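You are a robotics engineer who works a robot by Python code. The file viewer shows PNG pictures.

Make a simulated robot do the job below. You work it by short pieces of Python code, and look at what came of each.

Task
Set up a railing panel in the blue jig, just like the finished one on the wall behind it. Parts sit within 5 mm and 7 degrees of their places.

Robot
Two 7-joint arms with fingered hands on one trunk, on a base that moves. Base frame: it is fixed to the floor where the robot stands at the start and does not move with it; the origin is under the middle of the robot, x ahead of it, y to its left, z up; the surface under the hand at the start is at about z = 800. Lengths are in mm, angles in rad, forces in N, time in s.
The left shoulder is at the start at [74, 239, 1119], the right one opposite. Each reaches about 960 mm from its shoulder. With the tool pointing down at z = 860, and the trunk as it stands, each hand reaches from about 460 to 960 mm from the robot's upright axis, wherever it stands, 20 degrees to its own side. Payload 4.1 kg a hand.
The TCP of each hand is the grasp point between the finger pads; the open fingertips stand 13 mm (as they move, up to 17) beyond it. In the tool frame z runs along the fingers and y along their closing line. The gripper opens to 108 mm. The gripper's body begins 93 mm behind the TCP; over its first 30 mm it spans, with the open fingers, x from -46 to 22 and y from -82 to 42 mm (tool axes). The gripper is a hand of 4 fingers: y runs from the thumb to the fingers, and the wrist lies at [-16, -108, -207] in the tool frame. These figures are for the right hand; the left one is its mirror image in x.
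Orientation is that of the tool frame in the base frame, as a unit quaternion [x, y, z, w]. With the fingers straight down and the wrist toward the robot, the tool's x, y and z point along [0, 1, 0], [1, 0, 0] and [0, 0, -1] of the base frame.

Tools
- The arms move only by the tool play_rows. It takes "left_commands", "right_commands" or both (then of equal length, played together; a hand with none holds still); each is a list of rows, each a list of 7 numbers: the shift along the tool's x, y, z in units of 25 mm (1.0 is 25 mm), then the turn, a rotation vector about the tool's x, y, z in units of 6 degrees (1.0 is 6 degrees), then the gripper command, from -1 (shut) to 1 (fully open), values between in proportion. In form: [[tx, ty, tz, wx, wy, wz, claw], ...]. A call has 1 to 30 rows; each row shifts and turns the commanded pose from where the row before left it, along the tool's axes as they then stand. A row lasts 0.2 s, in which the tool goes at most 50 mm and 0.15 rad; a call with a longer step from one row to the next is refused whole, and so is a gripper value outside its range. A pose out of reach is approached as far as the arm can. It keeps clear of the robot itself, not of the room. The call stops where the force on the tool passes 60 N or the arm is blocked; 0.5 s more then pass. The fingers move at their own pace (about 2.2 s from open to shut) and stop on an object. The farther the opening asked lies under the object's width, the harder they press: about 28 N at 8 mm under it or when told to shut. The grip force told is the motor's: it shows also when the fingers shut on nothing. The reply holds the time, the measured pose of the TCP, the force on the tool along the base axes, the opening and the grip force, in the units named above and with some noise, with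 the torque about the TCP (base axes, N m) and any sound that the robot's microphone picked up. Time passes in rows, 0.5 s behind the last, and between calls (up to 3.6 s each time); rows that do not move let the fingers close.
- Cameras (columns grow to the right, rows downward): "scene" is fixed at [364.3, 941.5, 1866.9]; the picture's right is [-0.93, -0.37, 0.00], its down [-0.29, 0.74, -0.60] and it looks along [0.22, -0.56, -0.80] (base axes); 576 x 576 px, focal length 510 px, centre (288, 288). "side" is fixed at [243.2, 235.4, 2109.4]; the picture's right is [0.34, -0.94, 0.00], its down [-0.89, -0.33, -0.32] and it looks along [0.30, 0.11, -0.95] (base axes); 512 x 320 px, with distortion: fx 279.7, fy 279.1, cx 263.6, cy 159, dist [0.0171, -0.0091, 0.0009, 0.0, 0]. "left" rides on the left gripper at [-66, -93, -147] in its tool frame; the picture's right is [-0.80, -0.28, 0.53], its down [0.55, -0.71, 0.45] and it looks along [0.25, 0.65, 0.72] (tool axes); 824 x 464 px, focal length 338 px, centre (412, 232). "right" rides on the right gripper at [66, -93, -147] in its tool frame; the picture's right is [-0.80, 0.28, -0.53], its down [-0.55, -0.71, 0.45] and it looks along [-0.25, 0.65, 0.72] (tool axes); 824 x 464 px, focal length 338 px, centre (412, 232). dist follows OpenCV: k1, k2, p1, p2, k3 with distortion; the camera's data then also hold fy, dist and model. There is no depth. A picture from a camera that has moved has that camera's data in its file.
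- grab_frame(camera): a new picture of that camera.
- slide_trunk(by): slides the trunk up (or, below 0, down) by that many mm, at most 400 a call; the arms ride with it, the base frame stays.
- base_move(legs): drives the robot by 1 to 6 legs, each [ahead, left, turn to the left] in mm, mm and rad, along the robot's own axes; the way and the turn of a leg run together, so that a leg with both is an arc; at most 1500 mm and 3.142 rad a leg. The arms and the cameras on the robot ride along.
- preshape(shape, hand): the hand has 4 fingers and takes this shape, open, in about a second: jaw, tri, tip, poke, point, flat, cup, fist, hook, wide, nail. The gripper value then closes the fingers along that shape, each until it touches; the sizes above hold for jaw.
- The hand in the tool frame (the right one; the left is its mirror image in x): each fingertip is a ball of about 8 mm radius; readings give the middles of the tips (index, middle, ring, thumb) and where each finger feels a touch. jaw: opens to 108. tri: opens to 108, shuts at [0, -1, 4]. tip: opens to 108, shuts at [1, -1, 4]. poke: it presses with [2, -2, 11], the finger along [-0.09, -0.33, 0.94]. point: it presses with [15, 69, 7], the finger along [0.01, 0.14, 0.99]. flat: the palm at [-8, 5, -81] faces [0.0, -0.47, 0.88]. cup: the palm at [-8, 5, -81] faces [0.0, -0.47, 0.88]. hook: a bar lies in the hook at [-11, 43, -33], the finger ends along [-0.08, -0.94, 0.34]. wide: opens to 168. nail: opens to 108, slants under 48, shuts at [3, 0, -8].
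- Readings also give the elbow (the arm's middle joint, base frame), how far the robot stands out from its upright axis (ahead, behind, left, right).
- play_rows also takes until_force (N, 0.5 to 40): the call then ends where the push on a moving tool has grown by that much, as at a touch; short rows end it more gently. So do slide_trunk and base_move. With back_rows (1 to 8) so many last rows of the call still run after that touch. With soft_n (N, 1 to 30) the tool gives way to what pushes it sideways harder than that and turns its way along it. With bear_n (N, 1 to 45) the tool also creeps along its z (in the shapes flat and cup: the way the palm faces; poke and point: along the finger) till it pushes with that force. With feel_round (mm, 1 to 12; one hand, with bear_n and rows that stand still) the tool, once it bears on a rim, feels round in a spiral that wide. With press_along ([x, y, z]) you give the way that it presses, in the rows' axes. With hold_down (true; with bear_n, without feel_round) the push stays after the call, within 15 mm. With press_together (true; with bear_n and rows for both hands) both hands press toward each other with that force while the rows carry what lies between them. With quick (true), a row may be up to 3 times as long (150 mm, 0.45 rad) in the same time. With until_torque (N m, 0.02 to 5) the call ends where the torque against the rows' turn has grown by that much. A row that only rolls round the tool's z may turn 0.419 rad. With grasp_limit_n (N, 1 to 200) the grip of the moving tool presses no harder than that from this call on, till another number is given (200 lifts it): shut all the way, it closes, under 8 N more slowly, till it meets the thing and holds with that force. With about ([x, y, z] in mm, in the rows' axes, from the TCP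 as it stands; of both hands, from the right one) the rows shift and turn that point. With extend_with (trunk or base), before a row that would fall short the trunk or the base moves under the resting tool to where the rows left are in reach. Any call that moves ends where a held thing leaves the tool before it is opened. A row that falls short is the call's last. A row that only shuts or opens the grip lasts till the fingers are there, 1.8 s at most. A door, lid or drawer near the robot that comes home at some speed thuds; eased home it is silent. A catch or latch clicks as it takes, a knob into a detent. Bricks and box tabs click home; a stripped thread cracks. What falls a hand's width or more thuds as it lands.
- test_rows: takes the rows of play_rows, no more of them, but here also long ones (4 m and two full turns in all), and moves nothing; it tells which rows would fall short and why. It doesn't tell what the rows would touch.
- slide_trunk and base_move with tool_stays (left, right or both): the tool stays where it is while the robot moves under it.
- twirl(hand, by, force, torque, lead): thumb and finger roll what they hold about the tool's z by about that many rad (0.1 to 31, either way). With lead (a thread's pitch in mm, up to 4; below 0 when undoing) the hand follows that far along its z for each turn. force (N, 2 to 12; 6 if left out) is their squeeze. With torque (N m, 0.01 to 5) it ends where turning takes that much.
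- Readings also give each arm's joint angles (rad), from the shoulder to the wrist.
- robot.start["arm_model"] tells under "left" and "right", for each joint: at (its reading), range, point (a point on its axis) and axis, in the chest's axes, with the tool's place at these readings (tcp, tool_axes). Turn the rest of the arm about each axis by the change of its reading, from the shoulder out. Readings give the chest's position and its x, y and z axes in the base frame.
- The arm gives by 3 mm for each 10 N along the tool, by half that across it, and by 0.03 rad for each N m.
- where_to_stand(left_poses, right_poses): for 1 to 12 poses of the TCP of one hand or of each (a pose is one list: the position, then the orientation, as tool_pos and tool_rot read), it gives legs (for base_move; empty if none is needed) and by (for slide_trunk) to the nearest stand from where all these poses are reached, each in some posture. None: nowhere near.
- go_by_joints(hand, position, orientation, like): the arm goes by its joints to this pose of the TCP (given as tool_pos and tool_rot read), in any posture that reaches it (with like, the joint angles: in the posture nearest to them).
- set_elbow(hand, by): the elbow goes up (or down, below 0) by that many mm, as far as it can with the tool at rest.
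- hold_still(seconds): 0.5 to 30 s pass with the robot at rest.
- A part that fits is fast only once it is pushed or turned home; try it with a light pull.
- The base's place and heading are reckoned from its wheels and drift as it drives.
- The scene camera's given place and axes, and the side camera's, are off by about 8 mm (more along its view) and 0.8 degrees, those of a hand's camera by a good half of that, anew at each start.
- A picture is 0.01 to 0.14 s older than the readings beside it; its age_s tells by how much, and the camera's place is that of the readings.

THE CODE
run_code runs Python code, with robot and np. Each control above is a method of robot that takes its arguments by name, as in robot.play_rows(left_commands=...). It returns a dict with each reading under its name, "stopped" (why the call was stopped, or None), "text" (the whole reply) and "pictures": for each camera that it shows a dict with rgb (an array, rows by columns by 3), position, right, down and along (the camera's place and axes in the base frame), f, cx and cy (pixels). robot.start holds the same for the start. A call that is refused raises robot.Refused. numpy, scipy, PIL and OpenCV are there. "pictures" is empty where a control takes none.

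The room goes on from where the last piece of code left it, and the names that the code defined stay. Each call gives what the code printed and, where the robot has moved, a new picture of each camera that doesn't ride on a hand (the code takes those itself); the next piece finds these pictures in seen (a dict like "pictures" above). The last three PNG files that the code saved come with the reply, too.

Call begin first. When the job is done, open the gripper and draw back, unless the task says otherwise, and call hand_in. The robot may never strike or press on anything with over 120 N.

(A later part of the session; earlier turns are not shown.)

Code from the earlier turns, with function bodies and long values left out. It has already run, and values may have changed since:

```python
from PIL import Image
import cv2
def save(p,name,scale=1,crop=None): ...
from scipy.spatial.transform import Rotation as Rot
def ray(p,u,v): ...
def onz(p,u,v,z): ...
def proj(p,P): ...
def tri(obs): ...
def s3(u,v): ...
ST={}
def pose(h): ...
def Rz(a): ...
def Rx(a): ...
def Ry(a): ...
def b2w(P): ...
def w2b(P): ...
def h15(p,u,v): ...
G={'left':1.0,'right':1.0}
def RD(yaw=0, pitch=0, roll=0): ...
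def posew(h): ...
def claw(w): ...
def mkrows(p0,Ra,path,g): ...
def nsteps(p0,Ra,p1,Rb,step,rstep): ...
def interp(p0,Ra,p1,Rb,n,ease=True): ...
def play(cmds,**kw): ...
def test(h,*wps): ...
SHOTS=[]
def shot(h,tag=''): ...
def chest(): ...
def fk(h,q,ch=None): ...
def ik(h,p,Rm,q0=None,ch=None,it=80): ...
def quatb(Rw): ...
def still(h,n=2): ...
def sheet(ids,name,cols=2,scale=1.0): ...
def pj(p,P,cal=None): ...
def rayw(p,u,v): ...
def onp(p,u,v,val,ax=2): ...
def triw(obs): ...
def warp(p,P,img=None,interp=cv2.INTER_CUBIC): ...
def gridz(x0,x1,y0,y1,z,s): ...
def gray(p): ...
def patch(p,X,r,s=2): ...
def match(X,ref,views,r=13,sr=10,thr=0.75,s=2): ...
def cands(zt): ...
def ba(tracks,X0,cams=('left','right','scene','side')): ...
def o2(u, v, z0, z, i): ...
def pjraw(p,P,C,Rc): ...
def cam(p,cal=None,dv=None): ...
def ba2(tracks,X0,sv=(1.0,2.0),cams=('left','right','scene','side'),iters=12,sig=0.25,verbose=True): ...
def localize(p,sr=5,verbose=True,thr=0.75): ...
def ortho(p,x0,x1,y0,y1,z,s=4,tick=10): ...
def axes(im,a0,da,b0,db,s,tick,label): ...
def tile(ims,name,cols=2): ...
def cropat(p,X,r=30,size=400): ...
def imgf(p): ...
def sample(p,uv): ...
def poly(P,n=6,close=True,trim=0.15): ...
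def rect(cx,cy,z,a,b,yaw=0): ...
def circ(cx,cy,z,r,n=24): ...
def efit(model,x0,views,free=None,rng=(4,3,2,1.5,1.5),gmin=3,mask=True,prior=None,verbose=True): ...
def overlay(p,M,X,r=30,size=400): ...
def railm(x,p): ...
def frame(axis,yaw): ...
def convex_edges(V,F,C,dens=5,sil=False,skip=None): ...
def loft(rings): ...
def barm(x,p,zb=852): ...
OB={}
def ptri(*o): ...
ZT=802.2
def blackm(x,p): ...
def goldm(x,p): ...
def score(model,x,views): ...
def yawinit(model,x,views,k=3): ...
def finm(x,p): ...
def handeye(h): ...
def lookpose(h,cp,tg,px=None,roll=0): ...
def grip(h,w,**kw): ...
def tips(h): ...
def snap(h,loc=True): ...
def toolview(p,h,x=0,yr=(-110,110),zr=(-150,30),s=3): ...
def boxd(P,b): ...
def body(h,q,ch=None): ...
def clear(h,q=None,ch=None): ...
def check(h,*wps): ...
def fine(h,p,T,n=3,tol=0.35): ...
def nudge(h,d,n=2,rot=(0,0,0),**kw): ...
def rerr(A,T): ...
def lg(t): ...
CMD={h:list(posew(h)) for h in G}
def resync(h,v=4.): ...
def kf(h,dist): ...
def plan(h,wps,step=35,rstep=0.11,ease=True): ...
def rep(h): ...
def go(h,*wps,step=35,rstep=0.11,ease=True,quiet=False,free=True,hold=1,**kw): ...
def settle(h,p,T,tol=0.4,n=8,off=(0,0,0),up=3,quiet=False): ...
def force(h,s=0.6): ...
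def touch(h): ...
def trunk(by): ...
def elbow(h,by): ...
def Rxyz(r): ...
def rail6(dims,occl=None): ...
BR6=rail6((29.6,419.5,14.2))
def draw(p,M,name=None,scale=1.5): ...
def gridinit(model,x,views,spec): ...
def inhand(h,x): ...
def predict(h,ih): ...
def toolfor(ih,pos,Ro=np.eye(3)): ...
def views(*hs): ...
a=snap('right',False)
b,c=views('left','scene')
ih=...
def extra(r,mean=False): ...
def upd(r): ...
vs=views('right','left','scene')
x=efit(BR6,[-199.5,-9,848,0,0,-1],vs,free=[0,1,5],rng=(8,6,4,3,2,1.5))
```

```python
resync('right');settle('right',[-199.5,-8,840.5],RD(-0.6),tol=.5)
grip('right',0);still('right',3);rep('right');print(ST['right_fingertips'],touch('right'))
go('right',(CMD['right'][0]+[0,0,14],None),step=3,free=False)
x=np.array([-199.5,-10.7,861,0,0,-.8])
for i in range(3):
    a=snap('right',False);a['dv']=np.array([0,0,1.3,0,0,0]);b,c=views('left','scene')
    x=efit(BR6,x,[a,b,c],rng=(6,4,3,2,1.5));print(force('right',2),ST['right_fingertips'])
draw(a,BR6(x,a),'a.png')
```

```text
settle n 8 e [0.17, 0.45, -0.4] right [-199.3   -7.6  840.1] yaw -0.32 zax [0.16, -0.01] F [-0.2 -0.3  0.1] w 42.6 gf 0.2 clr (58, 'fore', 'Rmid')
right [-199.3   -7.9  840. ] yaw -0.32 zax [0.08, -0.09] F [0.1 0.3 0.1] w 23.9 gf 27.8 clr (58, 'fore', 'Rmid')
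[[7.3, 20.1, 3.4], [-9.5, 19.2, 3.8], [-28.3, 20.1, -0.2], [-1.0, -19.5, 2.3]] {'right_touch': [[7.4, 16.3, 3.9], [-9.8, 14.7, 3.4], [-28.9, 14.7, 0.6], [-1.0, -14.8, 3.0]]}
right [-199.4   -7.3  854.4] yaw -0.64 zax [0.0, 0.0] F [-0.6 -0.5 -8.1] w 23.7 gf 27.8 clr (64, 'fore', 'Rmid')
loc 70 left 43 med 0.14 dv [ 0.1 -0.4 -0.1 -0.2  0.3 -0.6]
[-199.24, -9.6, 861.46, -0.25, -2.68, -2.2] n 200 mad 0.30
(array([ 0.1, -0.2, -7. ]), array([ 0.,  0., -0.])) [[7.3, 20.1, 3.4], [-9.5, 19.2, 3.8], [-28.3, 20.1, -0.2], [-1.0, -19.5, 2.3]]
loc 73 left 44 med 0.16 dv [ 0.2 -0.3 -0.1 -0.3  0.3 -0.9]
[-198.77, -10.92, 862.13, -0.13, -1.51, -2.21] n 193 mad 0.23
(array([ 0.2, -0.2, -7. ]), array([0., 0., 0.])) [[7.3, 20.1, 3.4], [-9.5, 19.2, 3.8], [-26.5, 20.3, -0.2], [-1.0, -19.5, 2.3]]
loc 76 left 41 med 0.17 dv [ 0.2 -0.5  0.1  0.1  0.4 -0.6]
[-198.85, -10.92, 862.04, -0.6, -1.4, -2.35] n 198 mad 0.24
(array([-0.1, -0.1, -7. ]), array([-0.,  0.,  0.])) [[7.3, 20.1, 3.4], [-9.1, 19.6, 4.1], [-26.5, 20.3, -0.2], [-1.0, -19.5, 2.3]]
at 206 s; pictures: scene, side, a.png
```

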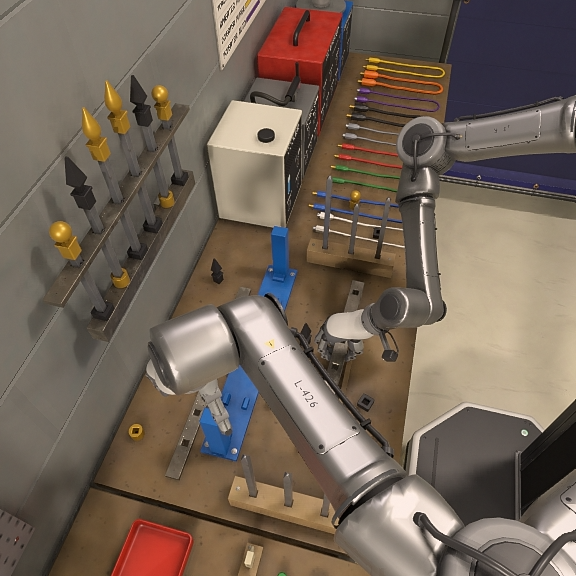

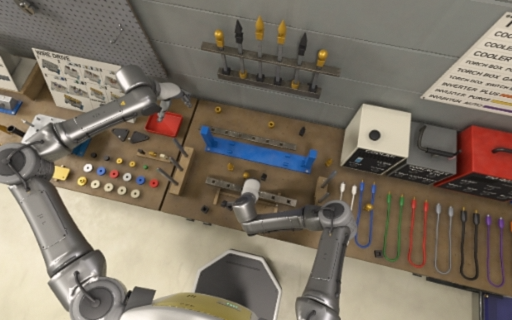

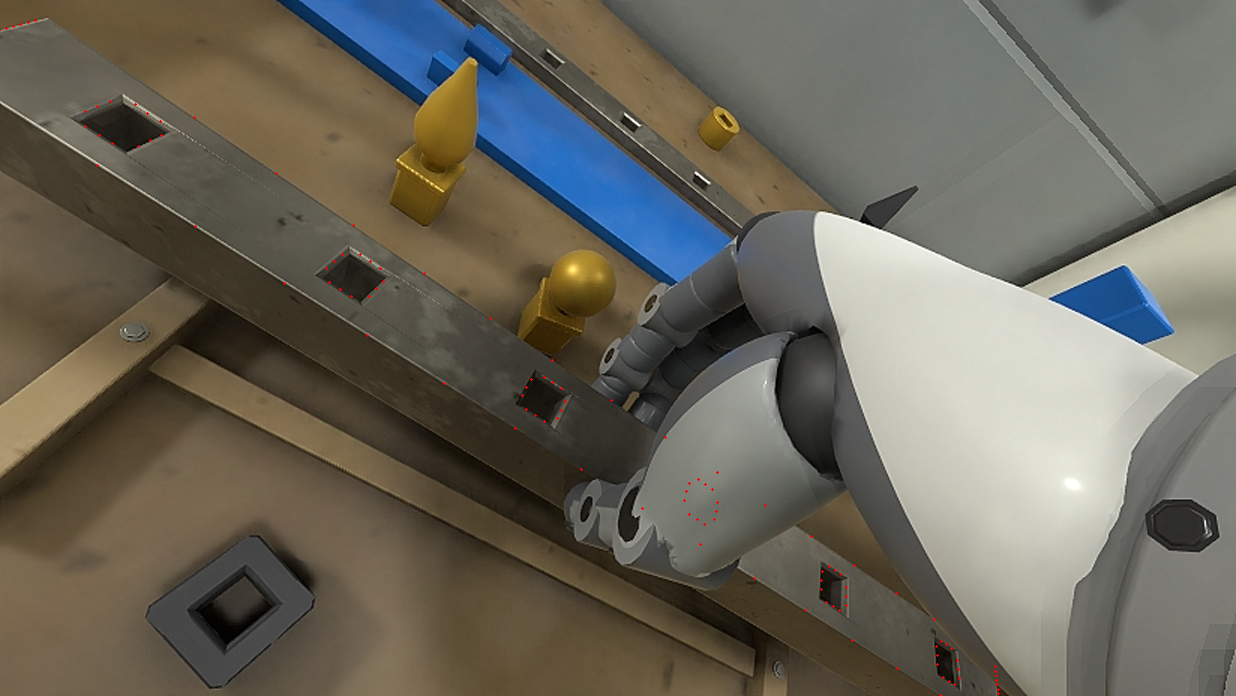

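```python
ih=inhand('right',x)
go('right',toolfor(ih,[-199,-5,960],Rxyz([0,-1.4,0])),step=14)
go('right',toolfor(ih,[0,0,960],Rxyz([0,-1.4,0])),step=16)
vs=views('right','left','scene');x=efit(BR6,predict('right',ih),vs,rng=(8,6,4,3,2,1.5));ih=inhand('right',x)
go('right',toolfor(ih,[0,0,885]),step=12)
vs=views('right','left','scene');x=efit(BR6,predict('right',ih),vs,rng=(6,4,3,2,1.5));ih=inhand('right',x)
draw(vs[0],BR6(x,a),'a.png');draw(vs[1],BR6(x,b),'b.png')
```

```text
right [-200.    -2.6  951.3] yaw 1.63 zax [-0.24, 0.09] F [-0.4  0.  -7. ] w 23.3 gf 27.9 clr (114, 'fore', 'Rmid')
right [ -0.8   4.6 951.8] yaw 1.63 zax [0.03, 0.65] F [-0.6 -0.6 -7.1] w 22.8 gf 27.9 clr (132, 'palm', 'model')
loc 78 right 15 med 0.21 dv [-0.8 -0.6  0.5  0.4  0.2 -1.2]
loc 79 left 47 med 0.17 dv [ 0.3 -0.3 -0.3 -0.4  0.4 -0.7]
[-2.09, 1.52, 959.58, -0.03, 0.41, 0.84] n 202 mad 0.32
right [  1.9   3.8 876.2] yaw 1.06 zax [0.61, 0.86] F [-0.2 -0.3 -7. ] w 22.9 gf 27.9 clr (104, 'fore', 'Rmid')
loc 81 right 16 med 0.12 dv [-0.8 -0.8  1.3 -0.2 -0.2 -0.9]
loc 82 left 46 med 0.23 dv [ 0.4 -0.3 -0.3 -0.3  0.6 -0.9]
[0.4, 0.93, 885.73, 0.44, -0.43, 0.45] n 201 mad 0.26
at 215 s; pictures: scene, side, a.png, b.png
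```

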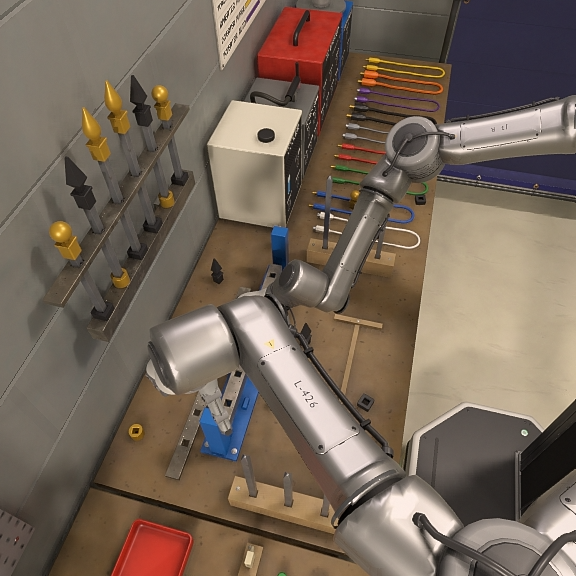

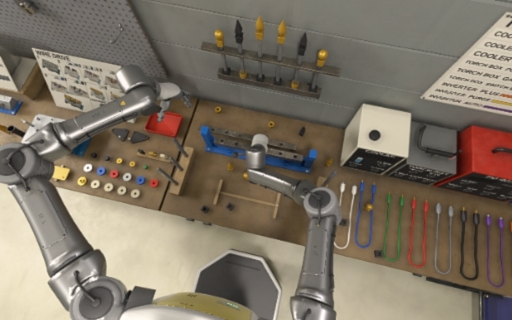

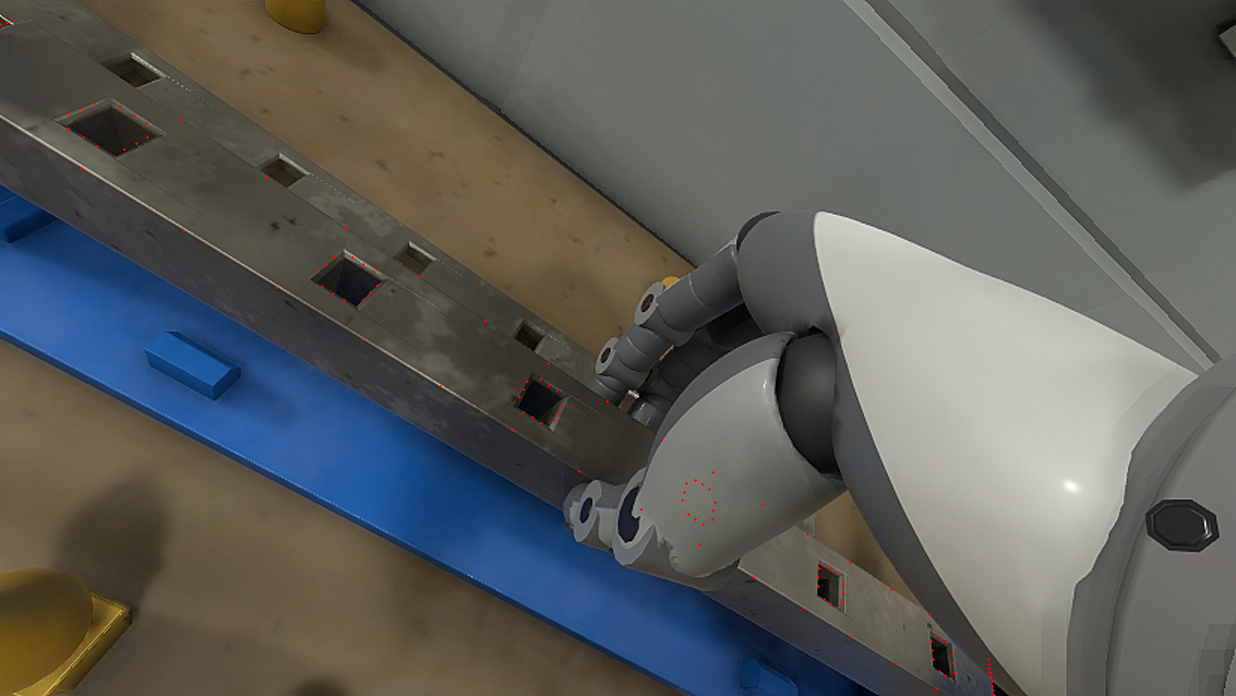

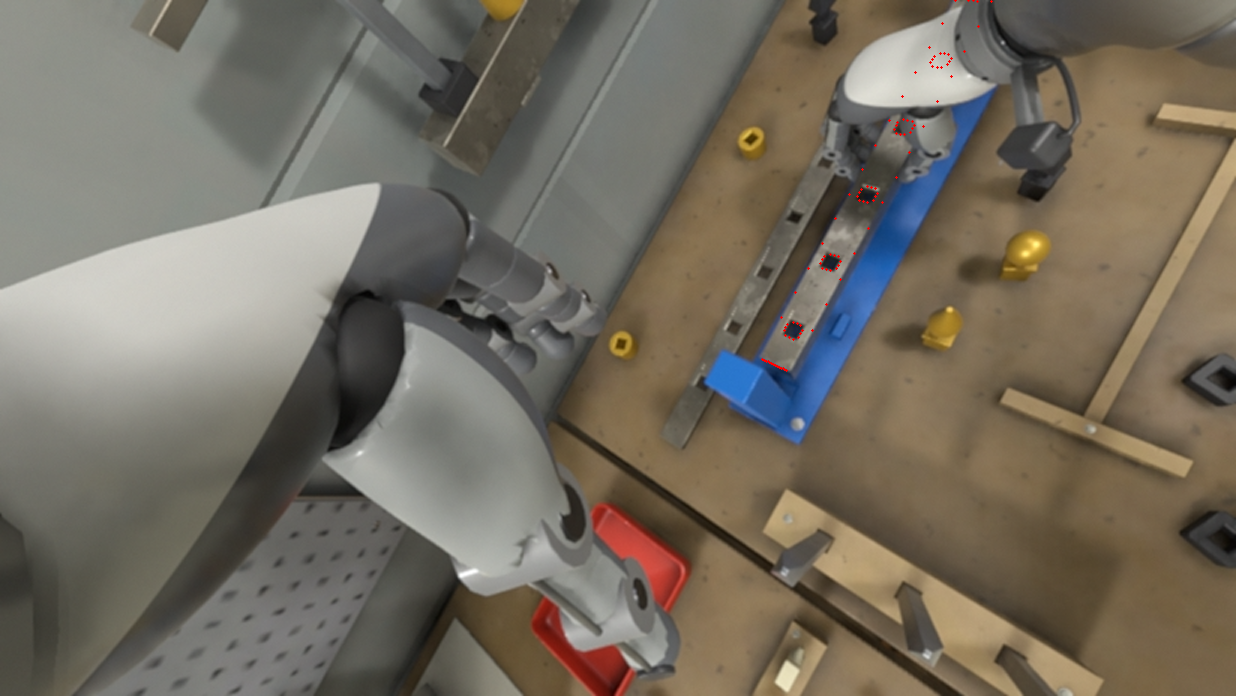

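```python
go('right',toolfor(ih,[0,0,866]),step=6)
r=go('right',toolfor(ih,[0,0,845]),step=2,ease=False,until_force=8);print(force('right'),predict('right',ih))
vs=views('right','left','scene');x=efit(BR6,predict('right',ih),vs,rng=(4,3,2,1.5))
draw(vs[0],BR6(x,a),'a.png')
```

```text
right [  1.5   2.4 857. ] yaw 0.57 zax [0.44, 0.71] F [ 1.1  1.1 -6.5] w 22.9 gf 28.3 clr (95, 'fore', 'Rmid')
right [  1.3   2.2 839.3] yaw 0.74 zax [0.09, 0.24] F [-1.2  0.7 -0.2] w 23.1 gf 27.6 clr (90, 'fore', 'Rmid')
(array([0.4, 0.8, 0.1]), array([-0.,  0.,  0.])) [ -0.1  -0.6 848.8  -0.2   0.1   0.1]
loc 84 right 11 med 0.11 dv [ 0.7  0.9  0.8  0.8 -0.4  0.1]
loc 85 left 44 med 0.19 dv [ 0.2 -0.1 -0.5 -0.8  0.1 -0.8]
[0.22, 0.3, 847.13, -0.04, -1.6, -0.1] n 218 mad 0.30
at 221 s; pictures: scene, side, a.png
```

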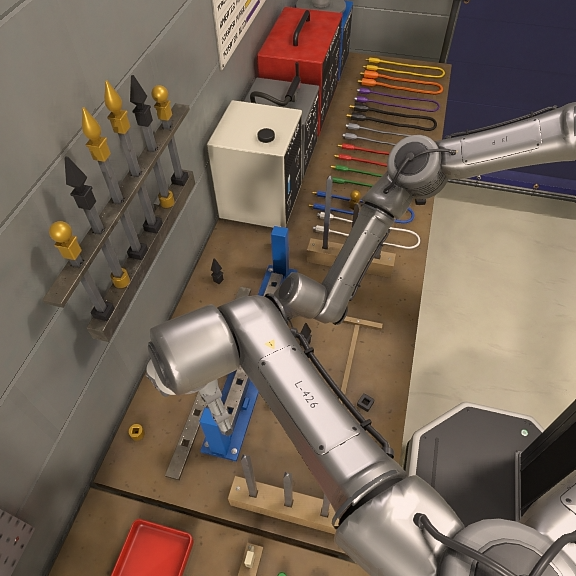

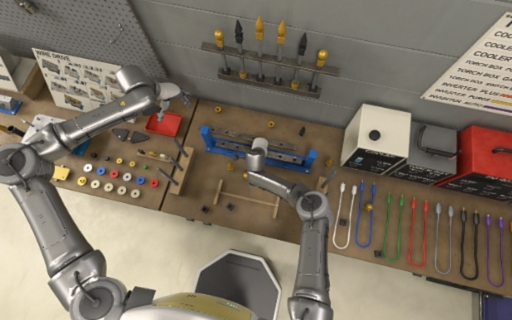

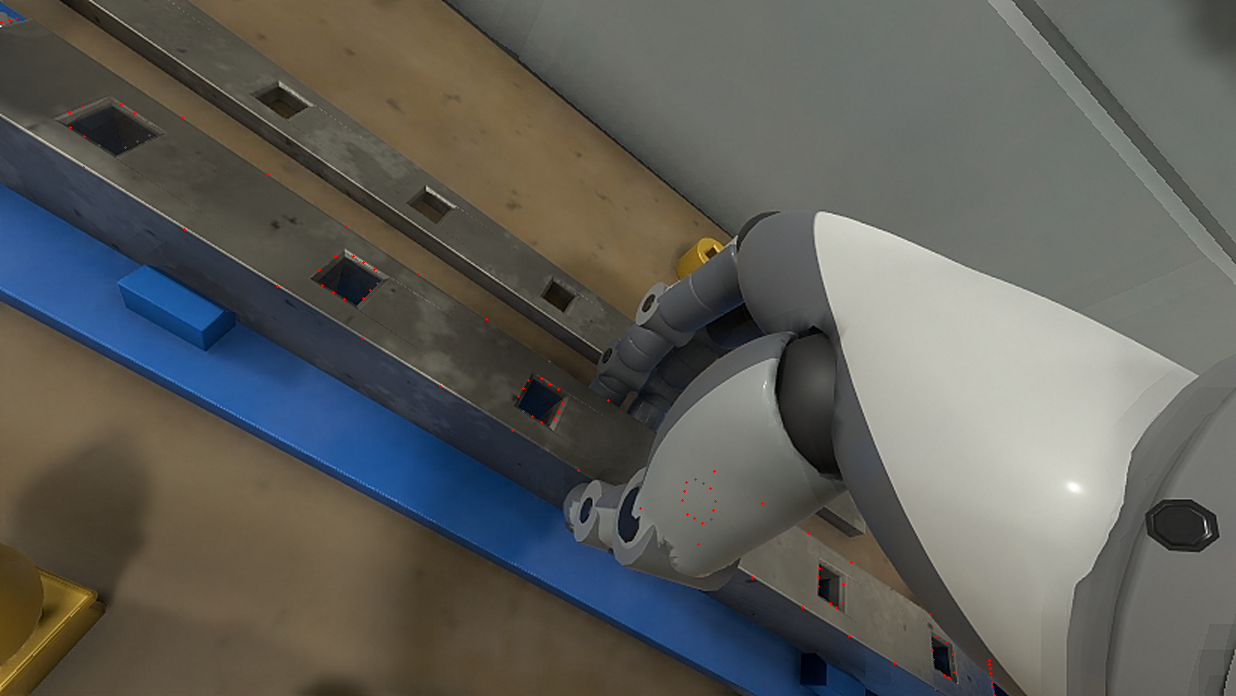

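```python
grip('right',46);still('right',2);resync('right')
go('right',([1,2,930],RD(0)),step=15)
vs=[]
for v in[([10,-40,990],RD(10,-25)),([20,-150,1050],RD(25,-25)),([30,-60,1040],RD(60,-20))]:
    go('right',v);vs+=views('right')
vs+=views('left')
BRX=efit(railm,[0.2,0.3,847.5,29.6,419.5,0,14.2,69.85],vs)
draw(vs[1],railm(BRX,a),'a.png')
lp=lookpose('right',[-220,-120,1400],[190,0,1290],(200,200));check('right',([-60,-120,1250],RD(10,10)),lp)
```

```text
right [  1.4   1.3 927.2] yaw 0.25 zax [0.17, 0.15] F [ 0.2  0.1 -0.6] w 46.3 gf 0.0 clr (129, 'fore', 'Rmid')
right [  9.5 -39.5 988.5] yaw 9.89 zax [-24.02, -4.04] F [-0.2 -0.4 -0.3] w 46.3 gf 0.1 clr (74, 'palm', 'model')
loc 87 right 22 med 0.16 dv [-0.8  0.   0.7 -0.   0.5  0.9]
right [  19.9 -148.4 1049.3] yaw 24.96 zax [-22.12, -10.34] F [ 0.4 -0.3 -0.3] w 46.3 gf 0.2 clr (60, 'palm', 'model')
loc 88 right 36 med 0.20 dv [ 0.2  0.5  1.6  1.4 -1.8  1. ]
right [  31.3  -59.7 1039.5] yaw 59.71 zax [-9.83, -17.28] F [-0.9 -0.6  0.2] w 46.3 gf 0.0 clr (68, 'palm', 'model')
loc 89 right 37 med 0.19 dv [ 1.3  1.   0.7  0.8 -0.7  0.5]
loc 90 left 48 med 0.20 dv [ 0.3 -0.3 -0.2 -0.3  0.5 -0.8]
[-0.09, -0.05, 845.59, 30.04, 420.29, 0.1, 14.13, 69.82] n 422 mad 0.21
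look yaw,pitch [ 1.  47.5] tcp [ -47.  -180.7 1363.6]
check right [(84, 'palm', 'model'), (105, 'wrist', 'model'), (230, 'palm', 'wall'), (262, 'palm', 'Rtall')] ikerr 0.0 q [1.35, 1.14, -1.32, 2.27, 0.06, -1.38, 1.69] elb [-361.6 -526.7 1404.2]
   every row is in reach
at 232 s; pictures: scene, side, a.png
```

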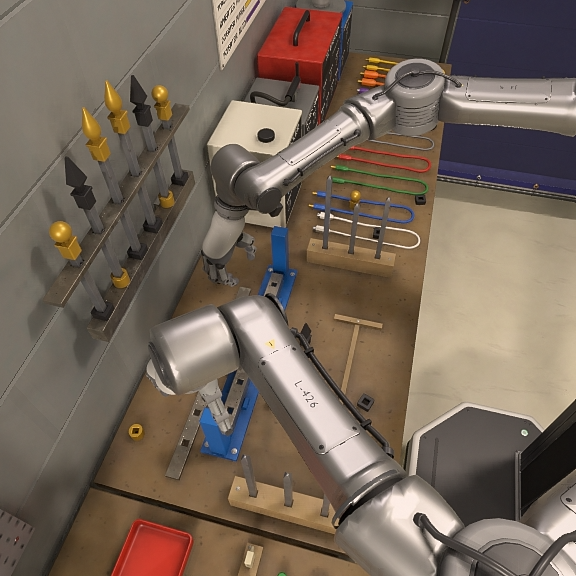

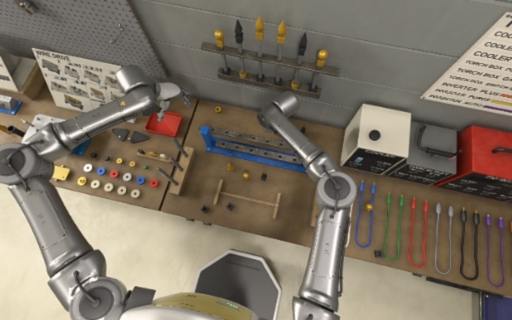

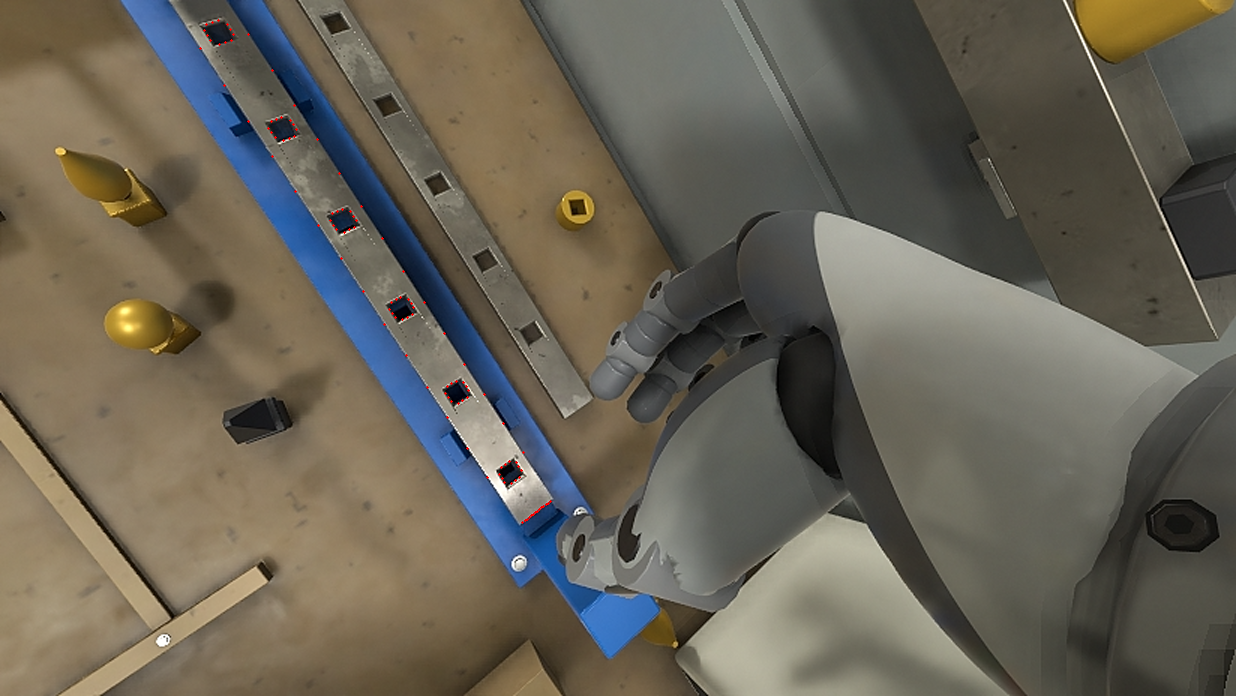

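```python
go('right',([-60,-120,1250],RD(10,10)),lp);w1=snap('right',False)
go('right',([-60,0,1300],RD(15,35)));w2=snap('right',False)
def front(p,x,y0,y1,z0,z1,s=2,tick=20):
    ys=y1-(np.arange(int((y1-y0)*s))+.5)/s;zs=z1-(np.arange(int((z1-z0)*s))+.5)/s;Z,Y=np.meshgrid(zs,ys,indexing='ij')
    return axes(warp(p,np.dstack([Z*0+x,Y,Z])).copy(),y1,-1,z1,-1,s,tick,'%s x=%.0f'%(p['id'],x))
save(w1,'a.png',1.5)
tile([front(w1,186,-280,280,1080,1500,1.6),front(w2,186,-280,280,1080,1500,1.6)],'b.png')
```

```text
right [ -48.6 -181.2 1363.3] yaw 0.87 zax [42.29, 0.72] F [ 0.1 -0.  -1.1] w 46.3 gf 0.0 clr (248, 'palm', 'model')
right [ -60.5    1.6 1300.7] yaw 14.60 zax [31.75, 8.11] F [-0.7 -1.1  0.4] w 46.3 gf 0.1 clr (212, 'cam', 'leftcam')
at 239 s; pictures: scene, side, a.png, b.png
```

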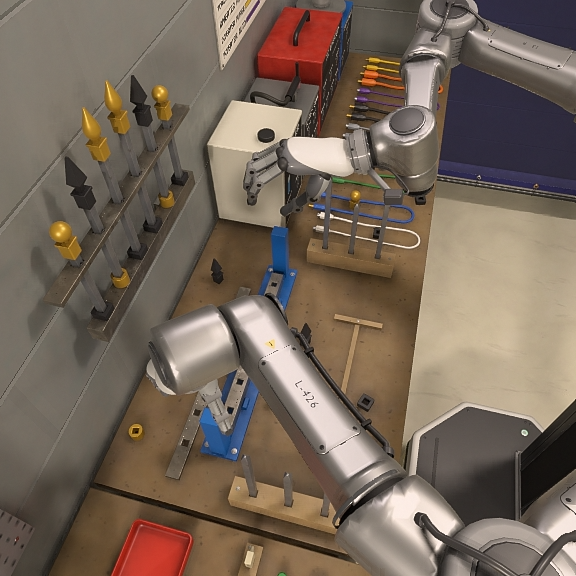

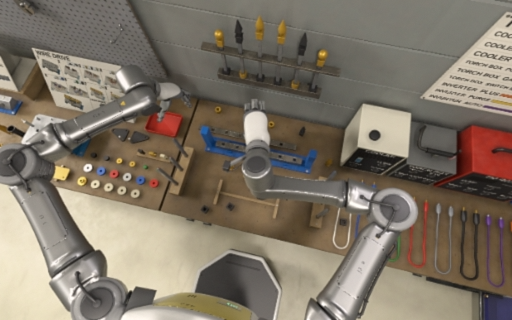

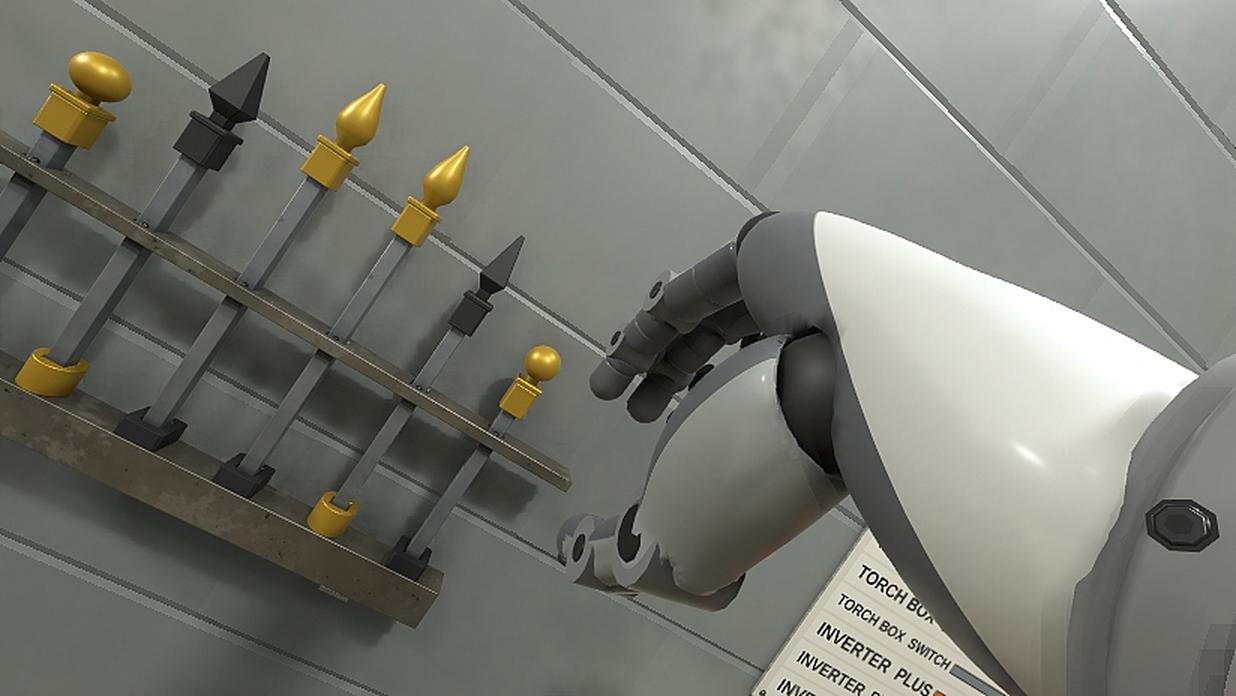

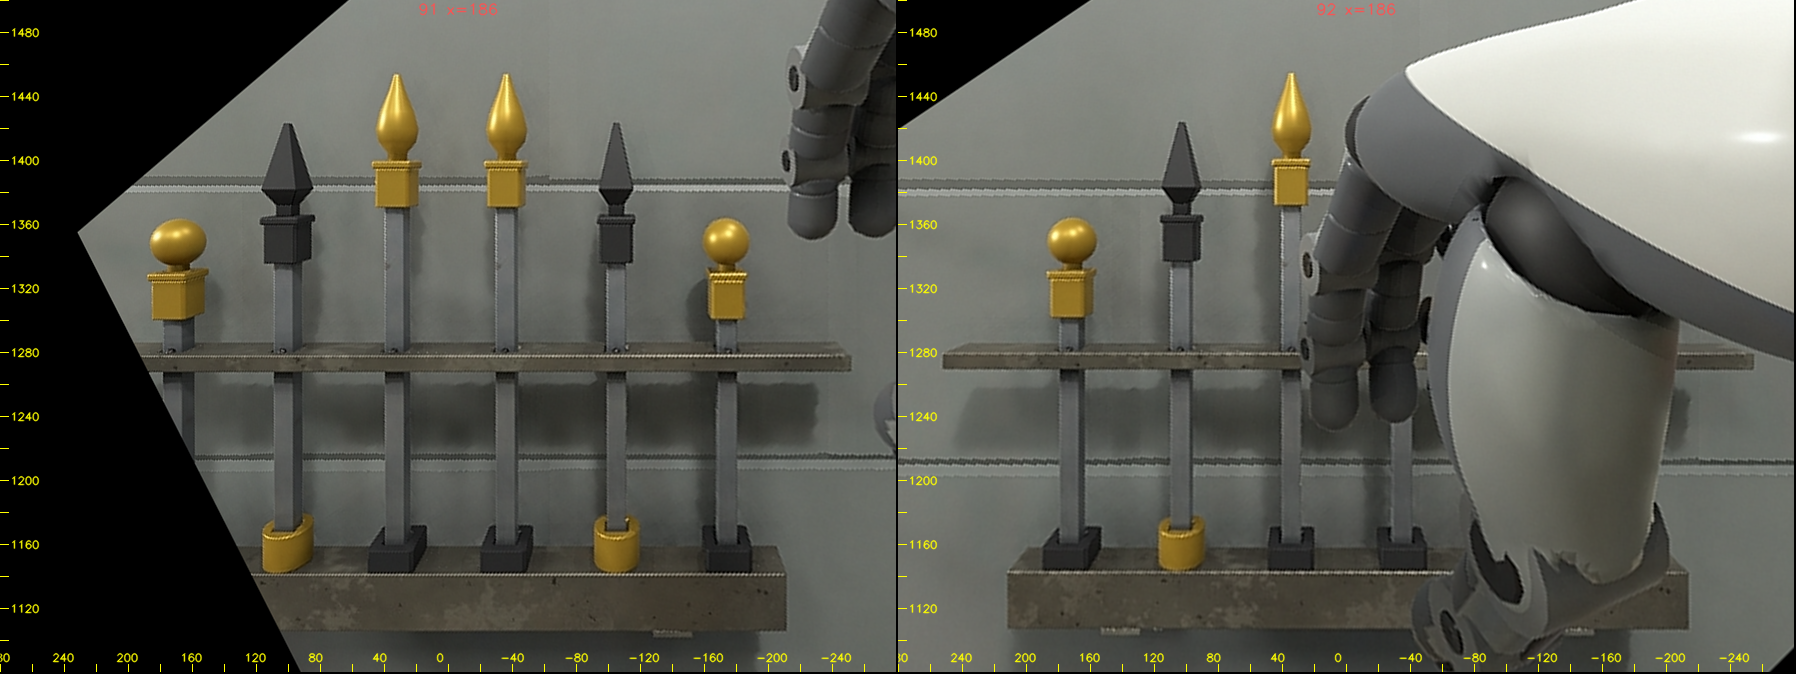

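```python
upd(robot.preshape(shape='tri',hand='right'));grip('right',46)
pv=[([-250,-480,1200],RD(10,-10)),([-230,-600,1000],RD(10,-20)),([-300,-700,980],RD(0,-15)),([-190,-680,1000],RD(30,-15))]
check('right',([-120,-200,1280],RD(10,0)),*pv)
go('right',([-120,-200,1280],RD(10,0)),pv[0]);vs=[]
for v in pv[1:]:
    go('right',v);vs+=views('right')
tile([ortho(p,-370,-90,-680,-400,808,2.8,20) for p in vs],'a.png',2)
```

```text
check right [(129, 'palm', 'cooler'), (176, 'wrist', 'cooler'), (213, 'cam', 'Rmid'), (214, 'palm', 'Rtall')] ikerr 0.0 q [0.86, 1.54, -1.29, 1.38, 2.01, -0.81, -0.68] elb [-519.1 -625.5 1380.3]
   every row is in reach
right [-248.6 -480.1 1199.9] yaw 10.28 zax [-9.81, -1.59] F [0.4 0.6 0.2] w 44.7 gf 0.0 clr (247, 'palm', 'Rtall')
right [-228.3 -601.8  997.7] yaw 9.88 zax [-19.31, -3.31] F [-0.5  0.2 -0.8] w 44.7 gf 0.0 clr (162, 'palm', 'cooler')
localize: few 3
right [-299.3 -700.4  980.2] yaw 0.08 zax [-14.56, 0.13] F [0.  0.  1.1] w 44.7 gf 0.0 clr (242, 'palm', 'cooler')
localize: few 0
right [-190.4 -679.4  998.8] yaw 30.11 zax [-13.02, -7.6] F [-0.2  0.   0.4] w 44.7 gf 0.0 clr (132, 'palm', 'cooler')
localize: few 4
at 253 s; pictures: scene, side, a.png
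```

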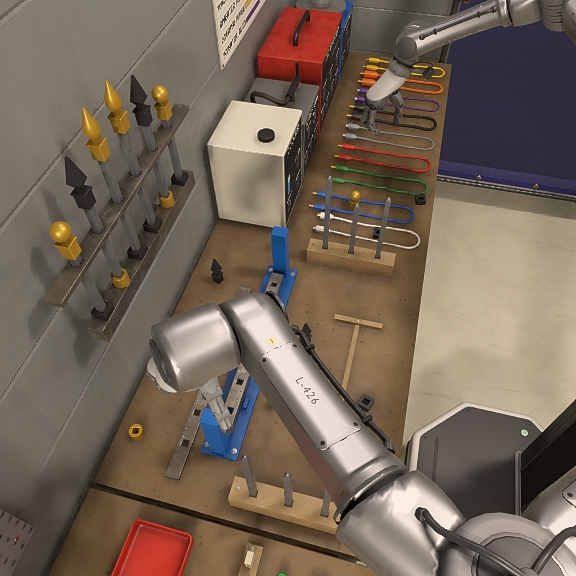

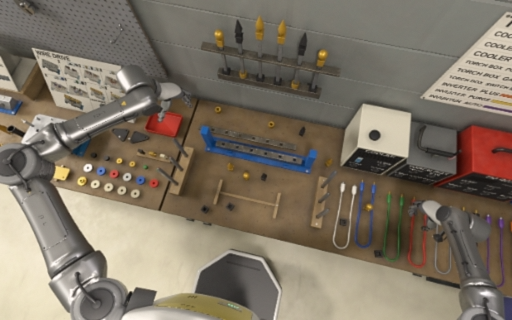

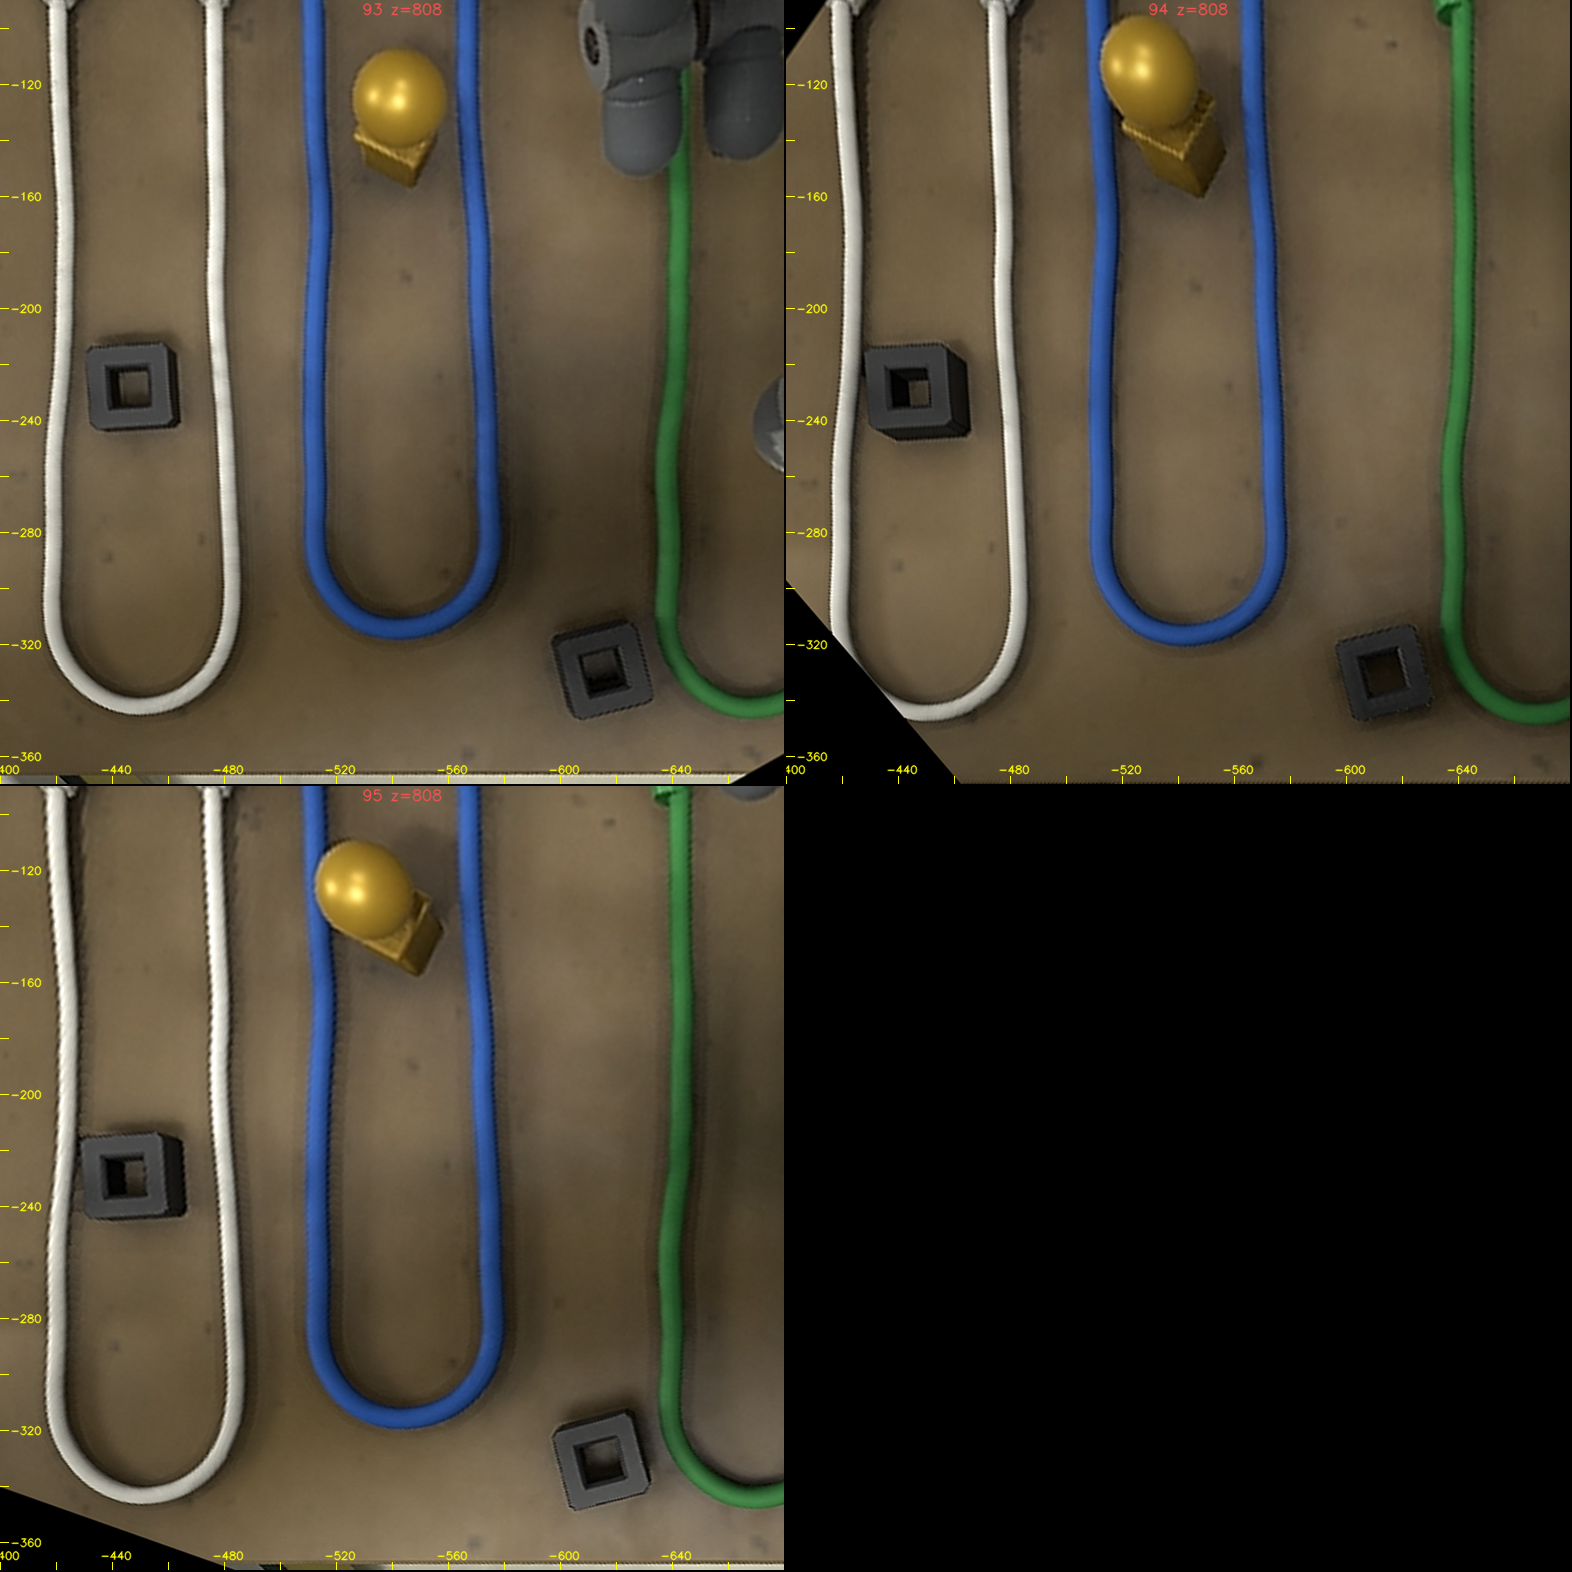

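```python
for n in('k3','k4'):
    x0=OB[n].copy();x0[2]=816;x0[4:]=29.5,14.3;OB[n]=efit(blackm,x0,vs+[SHOTS[3]],free=[0,1,3],rng=(3,2,1.5,1.5))
OB['ball2']=efit(finm,OB['ball2'],vs+[SHOTS[2],SHOTS[3]],free=[0,1,3],rng=(3,2,1.5,1.5))
def shape(h,s,w):
    if ST[h+'_shape']!=s: upd(robot.preshape(shape=s,hand=h))
    grip(h,w)
def descend(h,p,T,tol=.5,hover=25):
    p=np.array(p,float);go(h,(p+[0,0,hover],T),step=20,quiet=True);settle(h,p+[0,0,hover-3],T,tol=.8,n=4,quiet=True)
    r=go(h,(p+[0,0,3],T),step=5,ease=False,until_force=3,quiet=True)
    if r['stopped']: rep(h);raise RuntimeError('touched on the way down')
    settle(h,p,T,tol=tol,n=6,up=2)
def close(h,lim=200,n=4):
    G[h]=-1.;play({h:[[0,0,0,0,0,0,-1.]]*n},grasp_limit_n=lim);still(h,2);rep(h);print('  tips',ST[h+'_fingertips'],'touch',ST.get(h+'_touch'))
n='k4';x=OB[n];T=RD(x[3])
check('right',([x[0],x[1],960],T),([x[0],x[1],816],T))
go('right',([x[0],x[1]-60,960],T));descend('right',[x[0],x[1],816.5],T)
a=snap('right',False);draw(a,blackm(x,a),'a.png')
```

```text
[-329.6, -613.93, 816.0, 15.02, 29.5, 14.3] n 138 mad 0.56
[-230.26, -448.18, 816.0, 3.8, 29.5, 14.3] n 149 mad 0.52
[-142.45, -542.92, 802.2, -27.78, 19.58, 23.98, 24.18, 3.0] n 109 mad 0.49
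check right [(69, 'cam', 'Rmid'), (91, 'palm', 'Rmid'), (141, 'palm', 'cooler'), (192, 'wrist', 'cooler')] ikerr 0.0 q [0.29, 1.24, -1.2, 1.76, -0.03, -0.5, 1.5] elb [-570.1 -612.9 1222.5]
   every row is in reach
right [-228.4 -506.6  960.8] yaw 3.91 zax [-0.17, -0.32] F [ 0.4 -0.9  0.1] w 44.7 gf 0.1 clr (122, 'cam', 'Rmid')
settle n 2 e [0.3, -0.05, 0.7] right [-230.  -448.2  817.2] yaw 4.07 zax [0.08, 0.08] F [-0.1  0.5 -0.1] w 44.7 gf 0.0 clr (72, 'cam', 'Rmid')
at 262 s; pictures: scene, side, a.png
```

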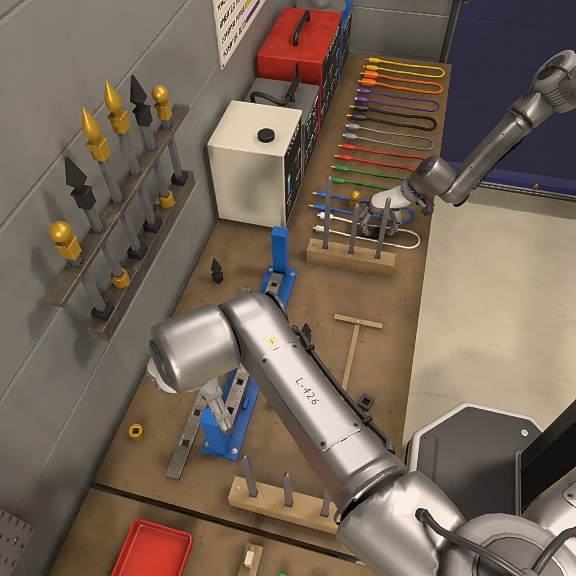

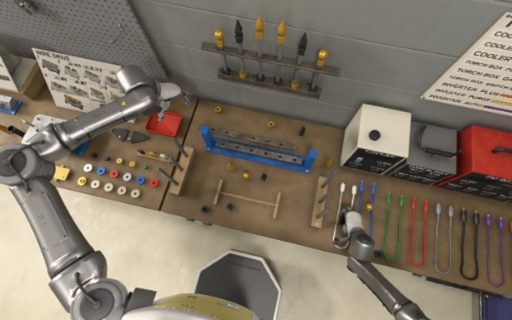

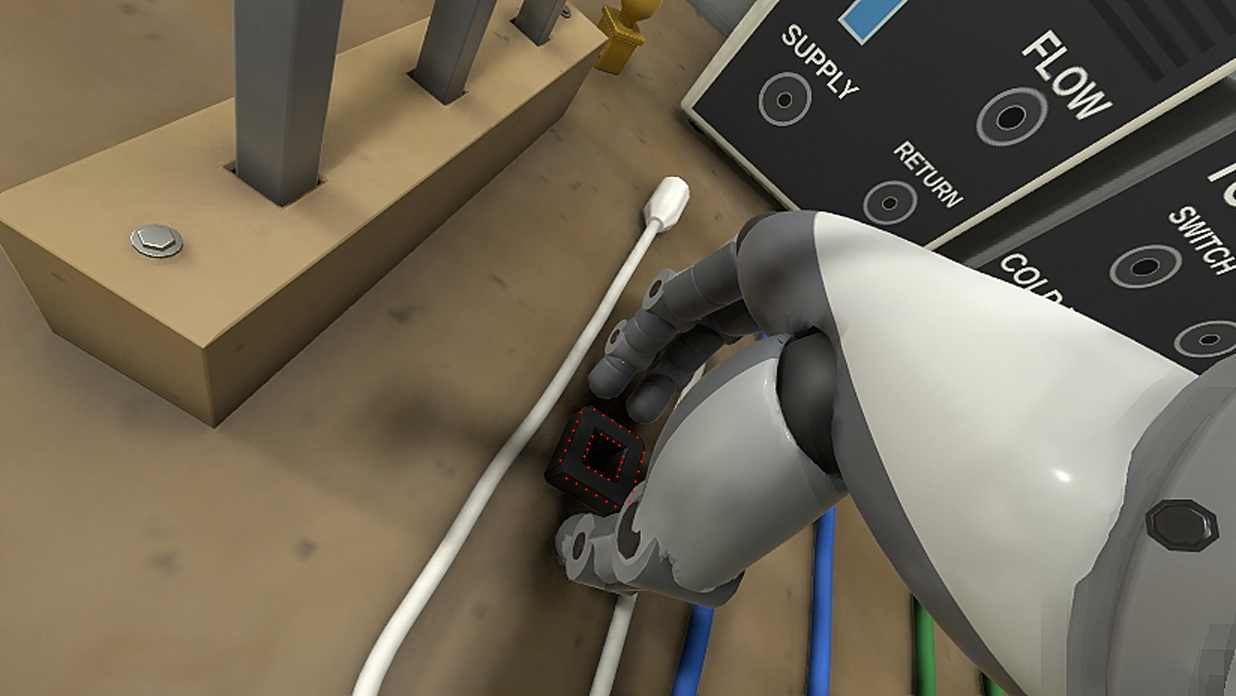

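```python
def bright(im,g=0.55): return (255*(im/255.)**g).astype('u1')
def part6(kind):
    if kind=='black':
        V0,F=loft([rect(0,0,0,29.6,29.6),rect(0,0,14,29.6,29.6)]);Hm=poly(rect(0,0,14,14.8,14.8),4,trim=.2)
    def m(x,p):
        Q=Rxyz(x[3:6]);C=Q.T@(cam(p)[0]-x[:3])
        if kind=='black':
            M=np.vstack([convex_edges(V0,F,C,lambda i,j:6 if(i>=4 or j<4) else 0),np.c_[Hm,np.ones(len(Hm))]])
        elif kind=='gold':
            d=C[:2]/np.linalg.norm(C[:2]);c0=circ(0,0,0,14.8);n=np.array([-d[1],d[0]])*14.85
            M=np.vstack([np.c_[circ(0,0,22,14.6),np.ones(24)],np.c_[c0,c0[:,:2]@d>3],np.c_[poly(rect(0,0,22,13.6,13.6),4,trim=.2),np.ones(16)]]+[np.c_[poly([[*(s*n),0],[*(s*n),22]],4,False),np.full(4,np.linalg.norm(C[:2])>60)] for s in(1,-1)])
        return np.c_[M[:,:3]@Q.T+x[:3],M[:,3:6]@Q.T,M[:,6]]
    return m
BL6=part6('black');GO6=part6('gold')
def fingers_vis(model):
    # hide model points that lie behind the fingertips / finger links of either hand
    def m(x,p):
        M=model(x,p).copy();C=cam(p)[0]
        if M.shape[1]==6: M=np.c_[M,np.ones(len(M))]
        for c,r in p.get('occ',[]):
            d=M[:,:3]-C;L_=np.linalg.norm(d,axis=1);d=d/L_[:,None];t=d@(c-C)
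            M[(np.linalg.norm(C+d*t[:,None]-c,axis=1)<r)&(t<L_+2)&(t>0),6]=0
        return M
    return m
def occl():
    out=[]
    for h in G:
        p,T=posew(h);m=1 if h=='right' else -1
        for k,f in enumerate(np.array(ST[h+'_fingertips'])):
            s=1 if k<3 else -1
            pts=[(f,9.5),(f+[0,5*s,-9],10),(f+[0,10*s,-18],11),(f+[0,12*s,-30],12),(f+[0,15*s,-42],13),(f+[0,13*s,-56],14)] if f[2]>-25 else[(f,10),(f+[0,8,12],11),(f+[0,22,12],11)]
            out+=[(p+T@q,r) for q,r in pts]
        out+=[(p+T@(np.array(q)*[m,1,1]),r) for q,r in[((-10,20,-95),30),((-10,-10,-110),38),((-5,-48,-85),30),((-12,-55,-135),42),((-16,-108,-207),60)]]
    return out
def snap(h,loc=True):
    p=shot(h);p['poses']={k:posew(k) for k in G};p['occ']=occl()
    if loc: localize(p)
    return p
def fit6(model,x0,vs,free=None,rng=(4,3,2,1.5),prior=(3,3,3,4,4,10),name='a.png',r=35,dz=8,gmin=2,mask=False):
    m=fingers_vis(model);x=efit(m,x0,vs,free=free,rng=rng,prior=prior,mask=mask,gmin=gmin)
    if name: tile([bright(overlay(p,m(x,p),x[:3]+[0,0,dz],r,500),.7) for p in vs],name,3)
    return x
close('right',15)
X6=np.array([x[0],x[1],ZT,0,0,x[3]]);ih=inhand('right',X6)
go('right',(CMD['right'][0]+[0,0,30],None),step=8,quiet=True)
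go('right',([-250,-460,1160],RD(0)),([-120,-150,1160],None),([-30,-35,1000],None));print(ST['right_touch'])
go('right',toolfor(ih,[0,-35,858]),step=20)
lp=lookpose('left',[-30,260,1150],[0,-35,860]);check('left',lp)
```

```text
right [-230.1 -448.2  817.2] yaw 4.07 zax [0.08, 0.08] F [-0.6  0.3 -0.4] w 23.7 gf 14.7 clr (71, 'cam', 'Rmid')
  tips [[10.0, 20.0, 3.8], [-10.2, 20.8, 3.6], [-26.8, -3.9, -71.6], [-1.7, -19.0, 3.0]] touch [[10.0, 15.3, 4.0], [-10.4, 15.5, 4.4], None, [-1.0, -13.6, 2.8]]
right [ -26.6  -36.3 1000.7] yaw 0.00 zax [-0.16, 0.01] F [-0.8 -0.3 -0.2] w 24.9 gf 15.0 clr (101, 'fore', 'Rmid')
[[9.6, 14.8, 4.1], [-8.9, 15.1, 2.9], None, [-0.6, -13.1, 3.1]]
right [  1.7 -36.1 871.8] yaw 0.00 zax [0.01, 0.16] F [ 0.4 -0.1 -0.6] w 24.8 gf 14.7 clr (46, 'fore', 'Rmid')
look yaw,pitch [-68.1  13.6] tcp [  77.9  168.1 1033.6]
check left [(44, 'palm', 'model'), (60, 'wrist', 'model'), (157, 'palm', 'Lmid')] ikerr 0.0 q [1.13, 0.67, -0.92, 0.9, 1.97, -0.99, -1.05] elb [-298.5  364.1 1273. ]
   every row is in reach
at 277 s; pictures: scene, side
```

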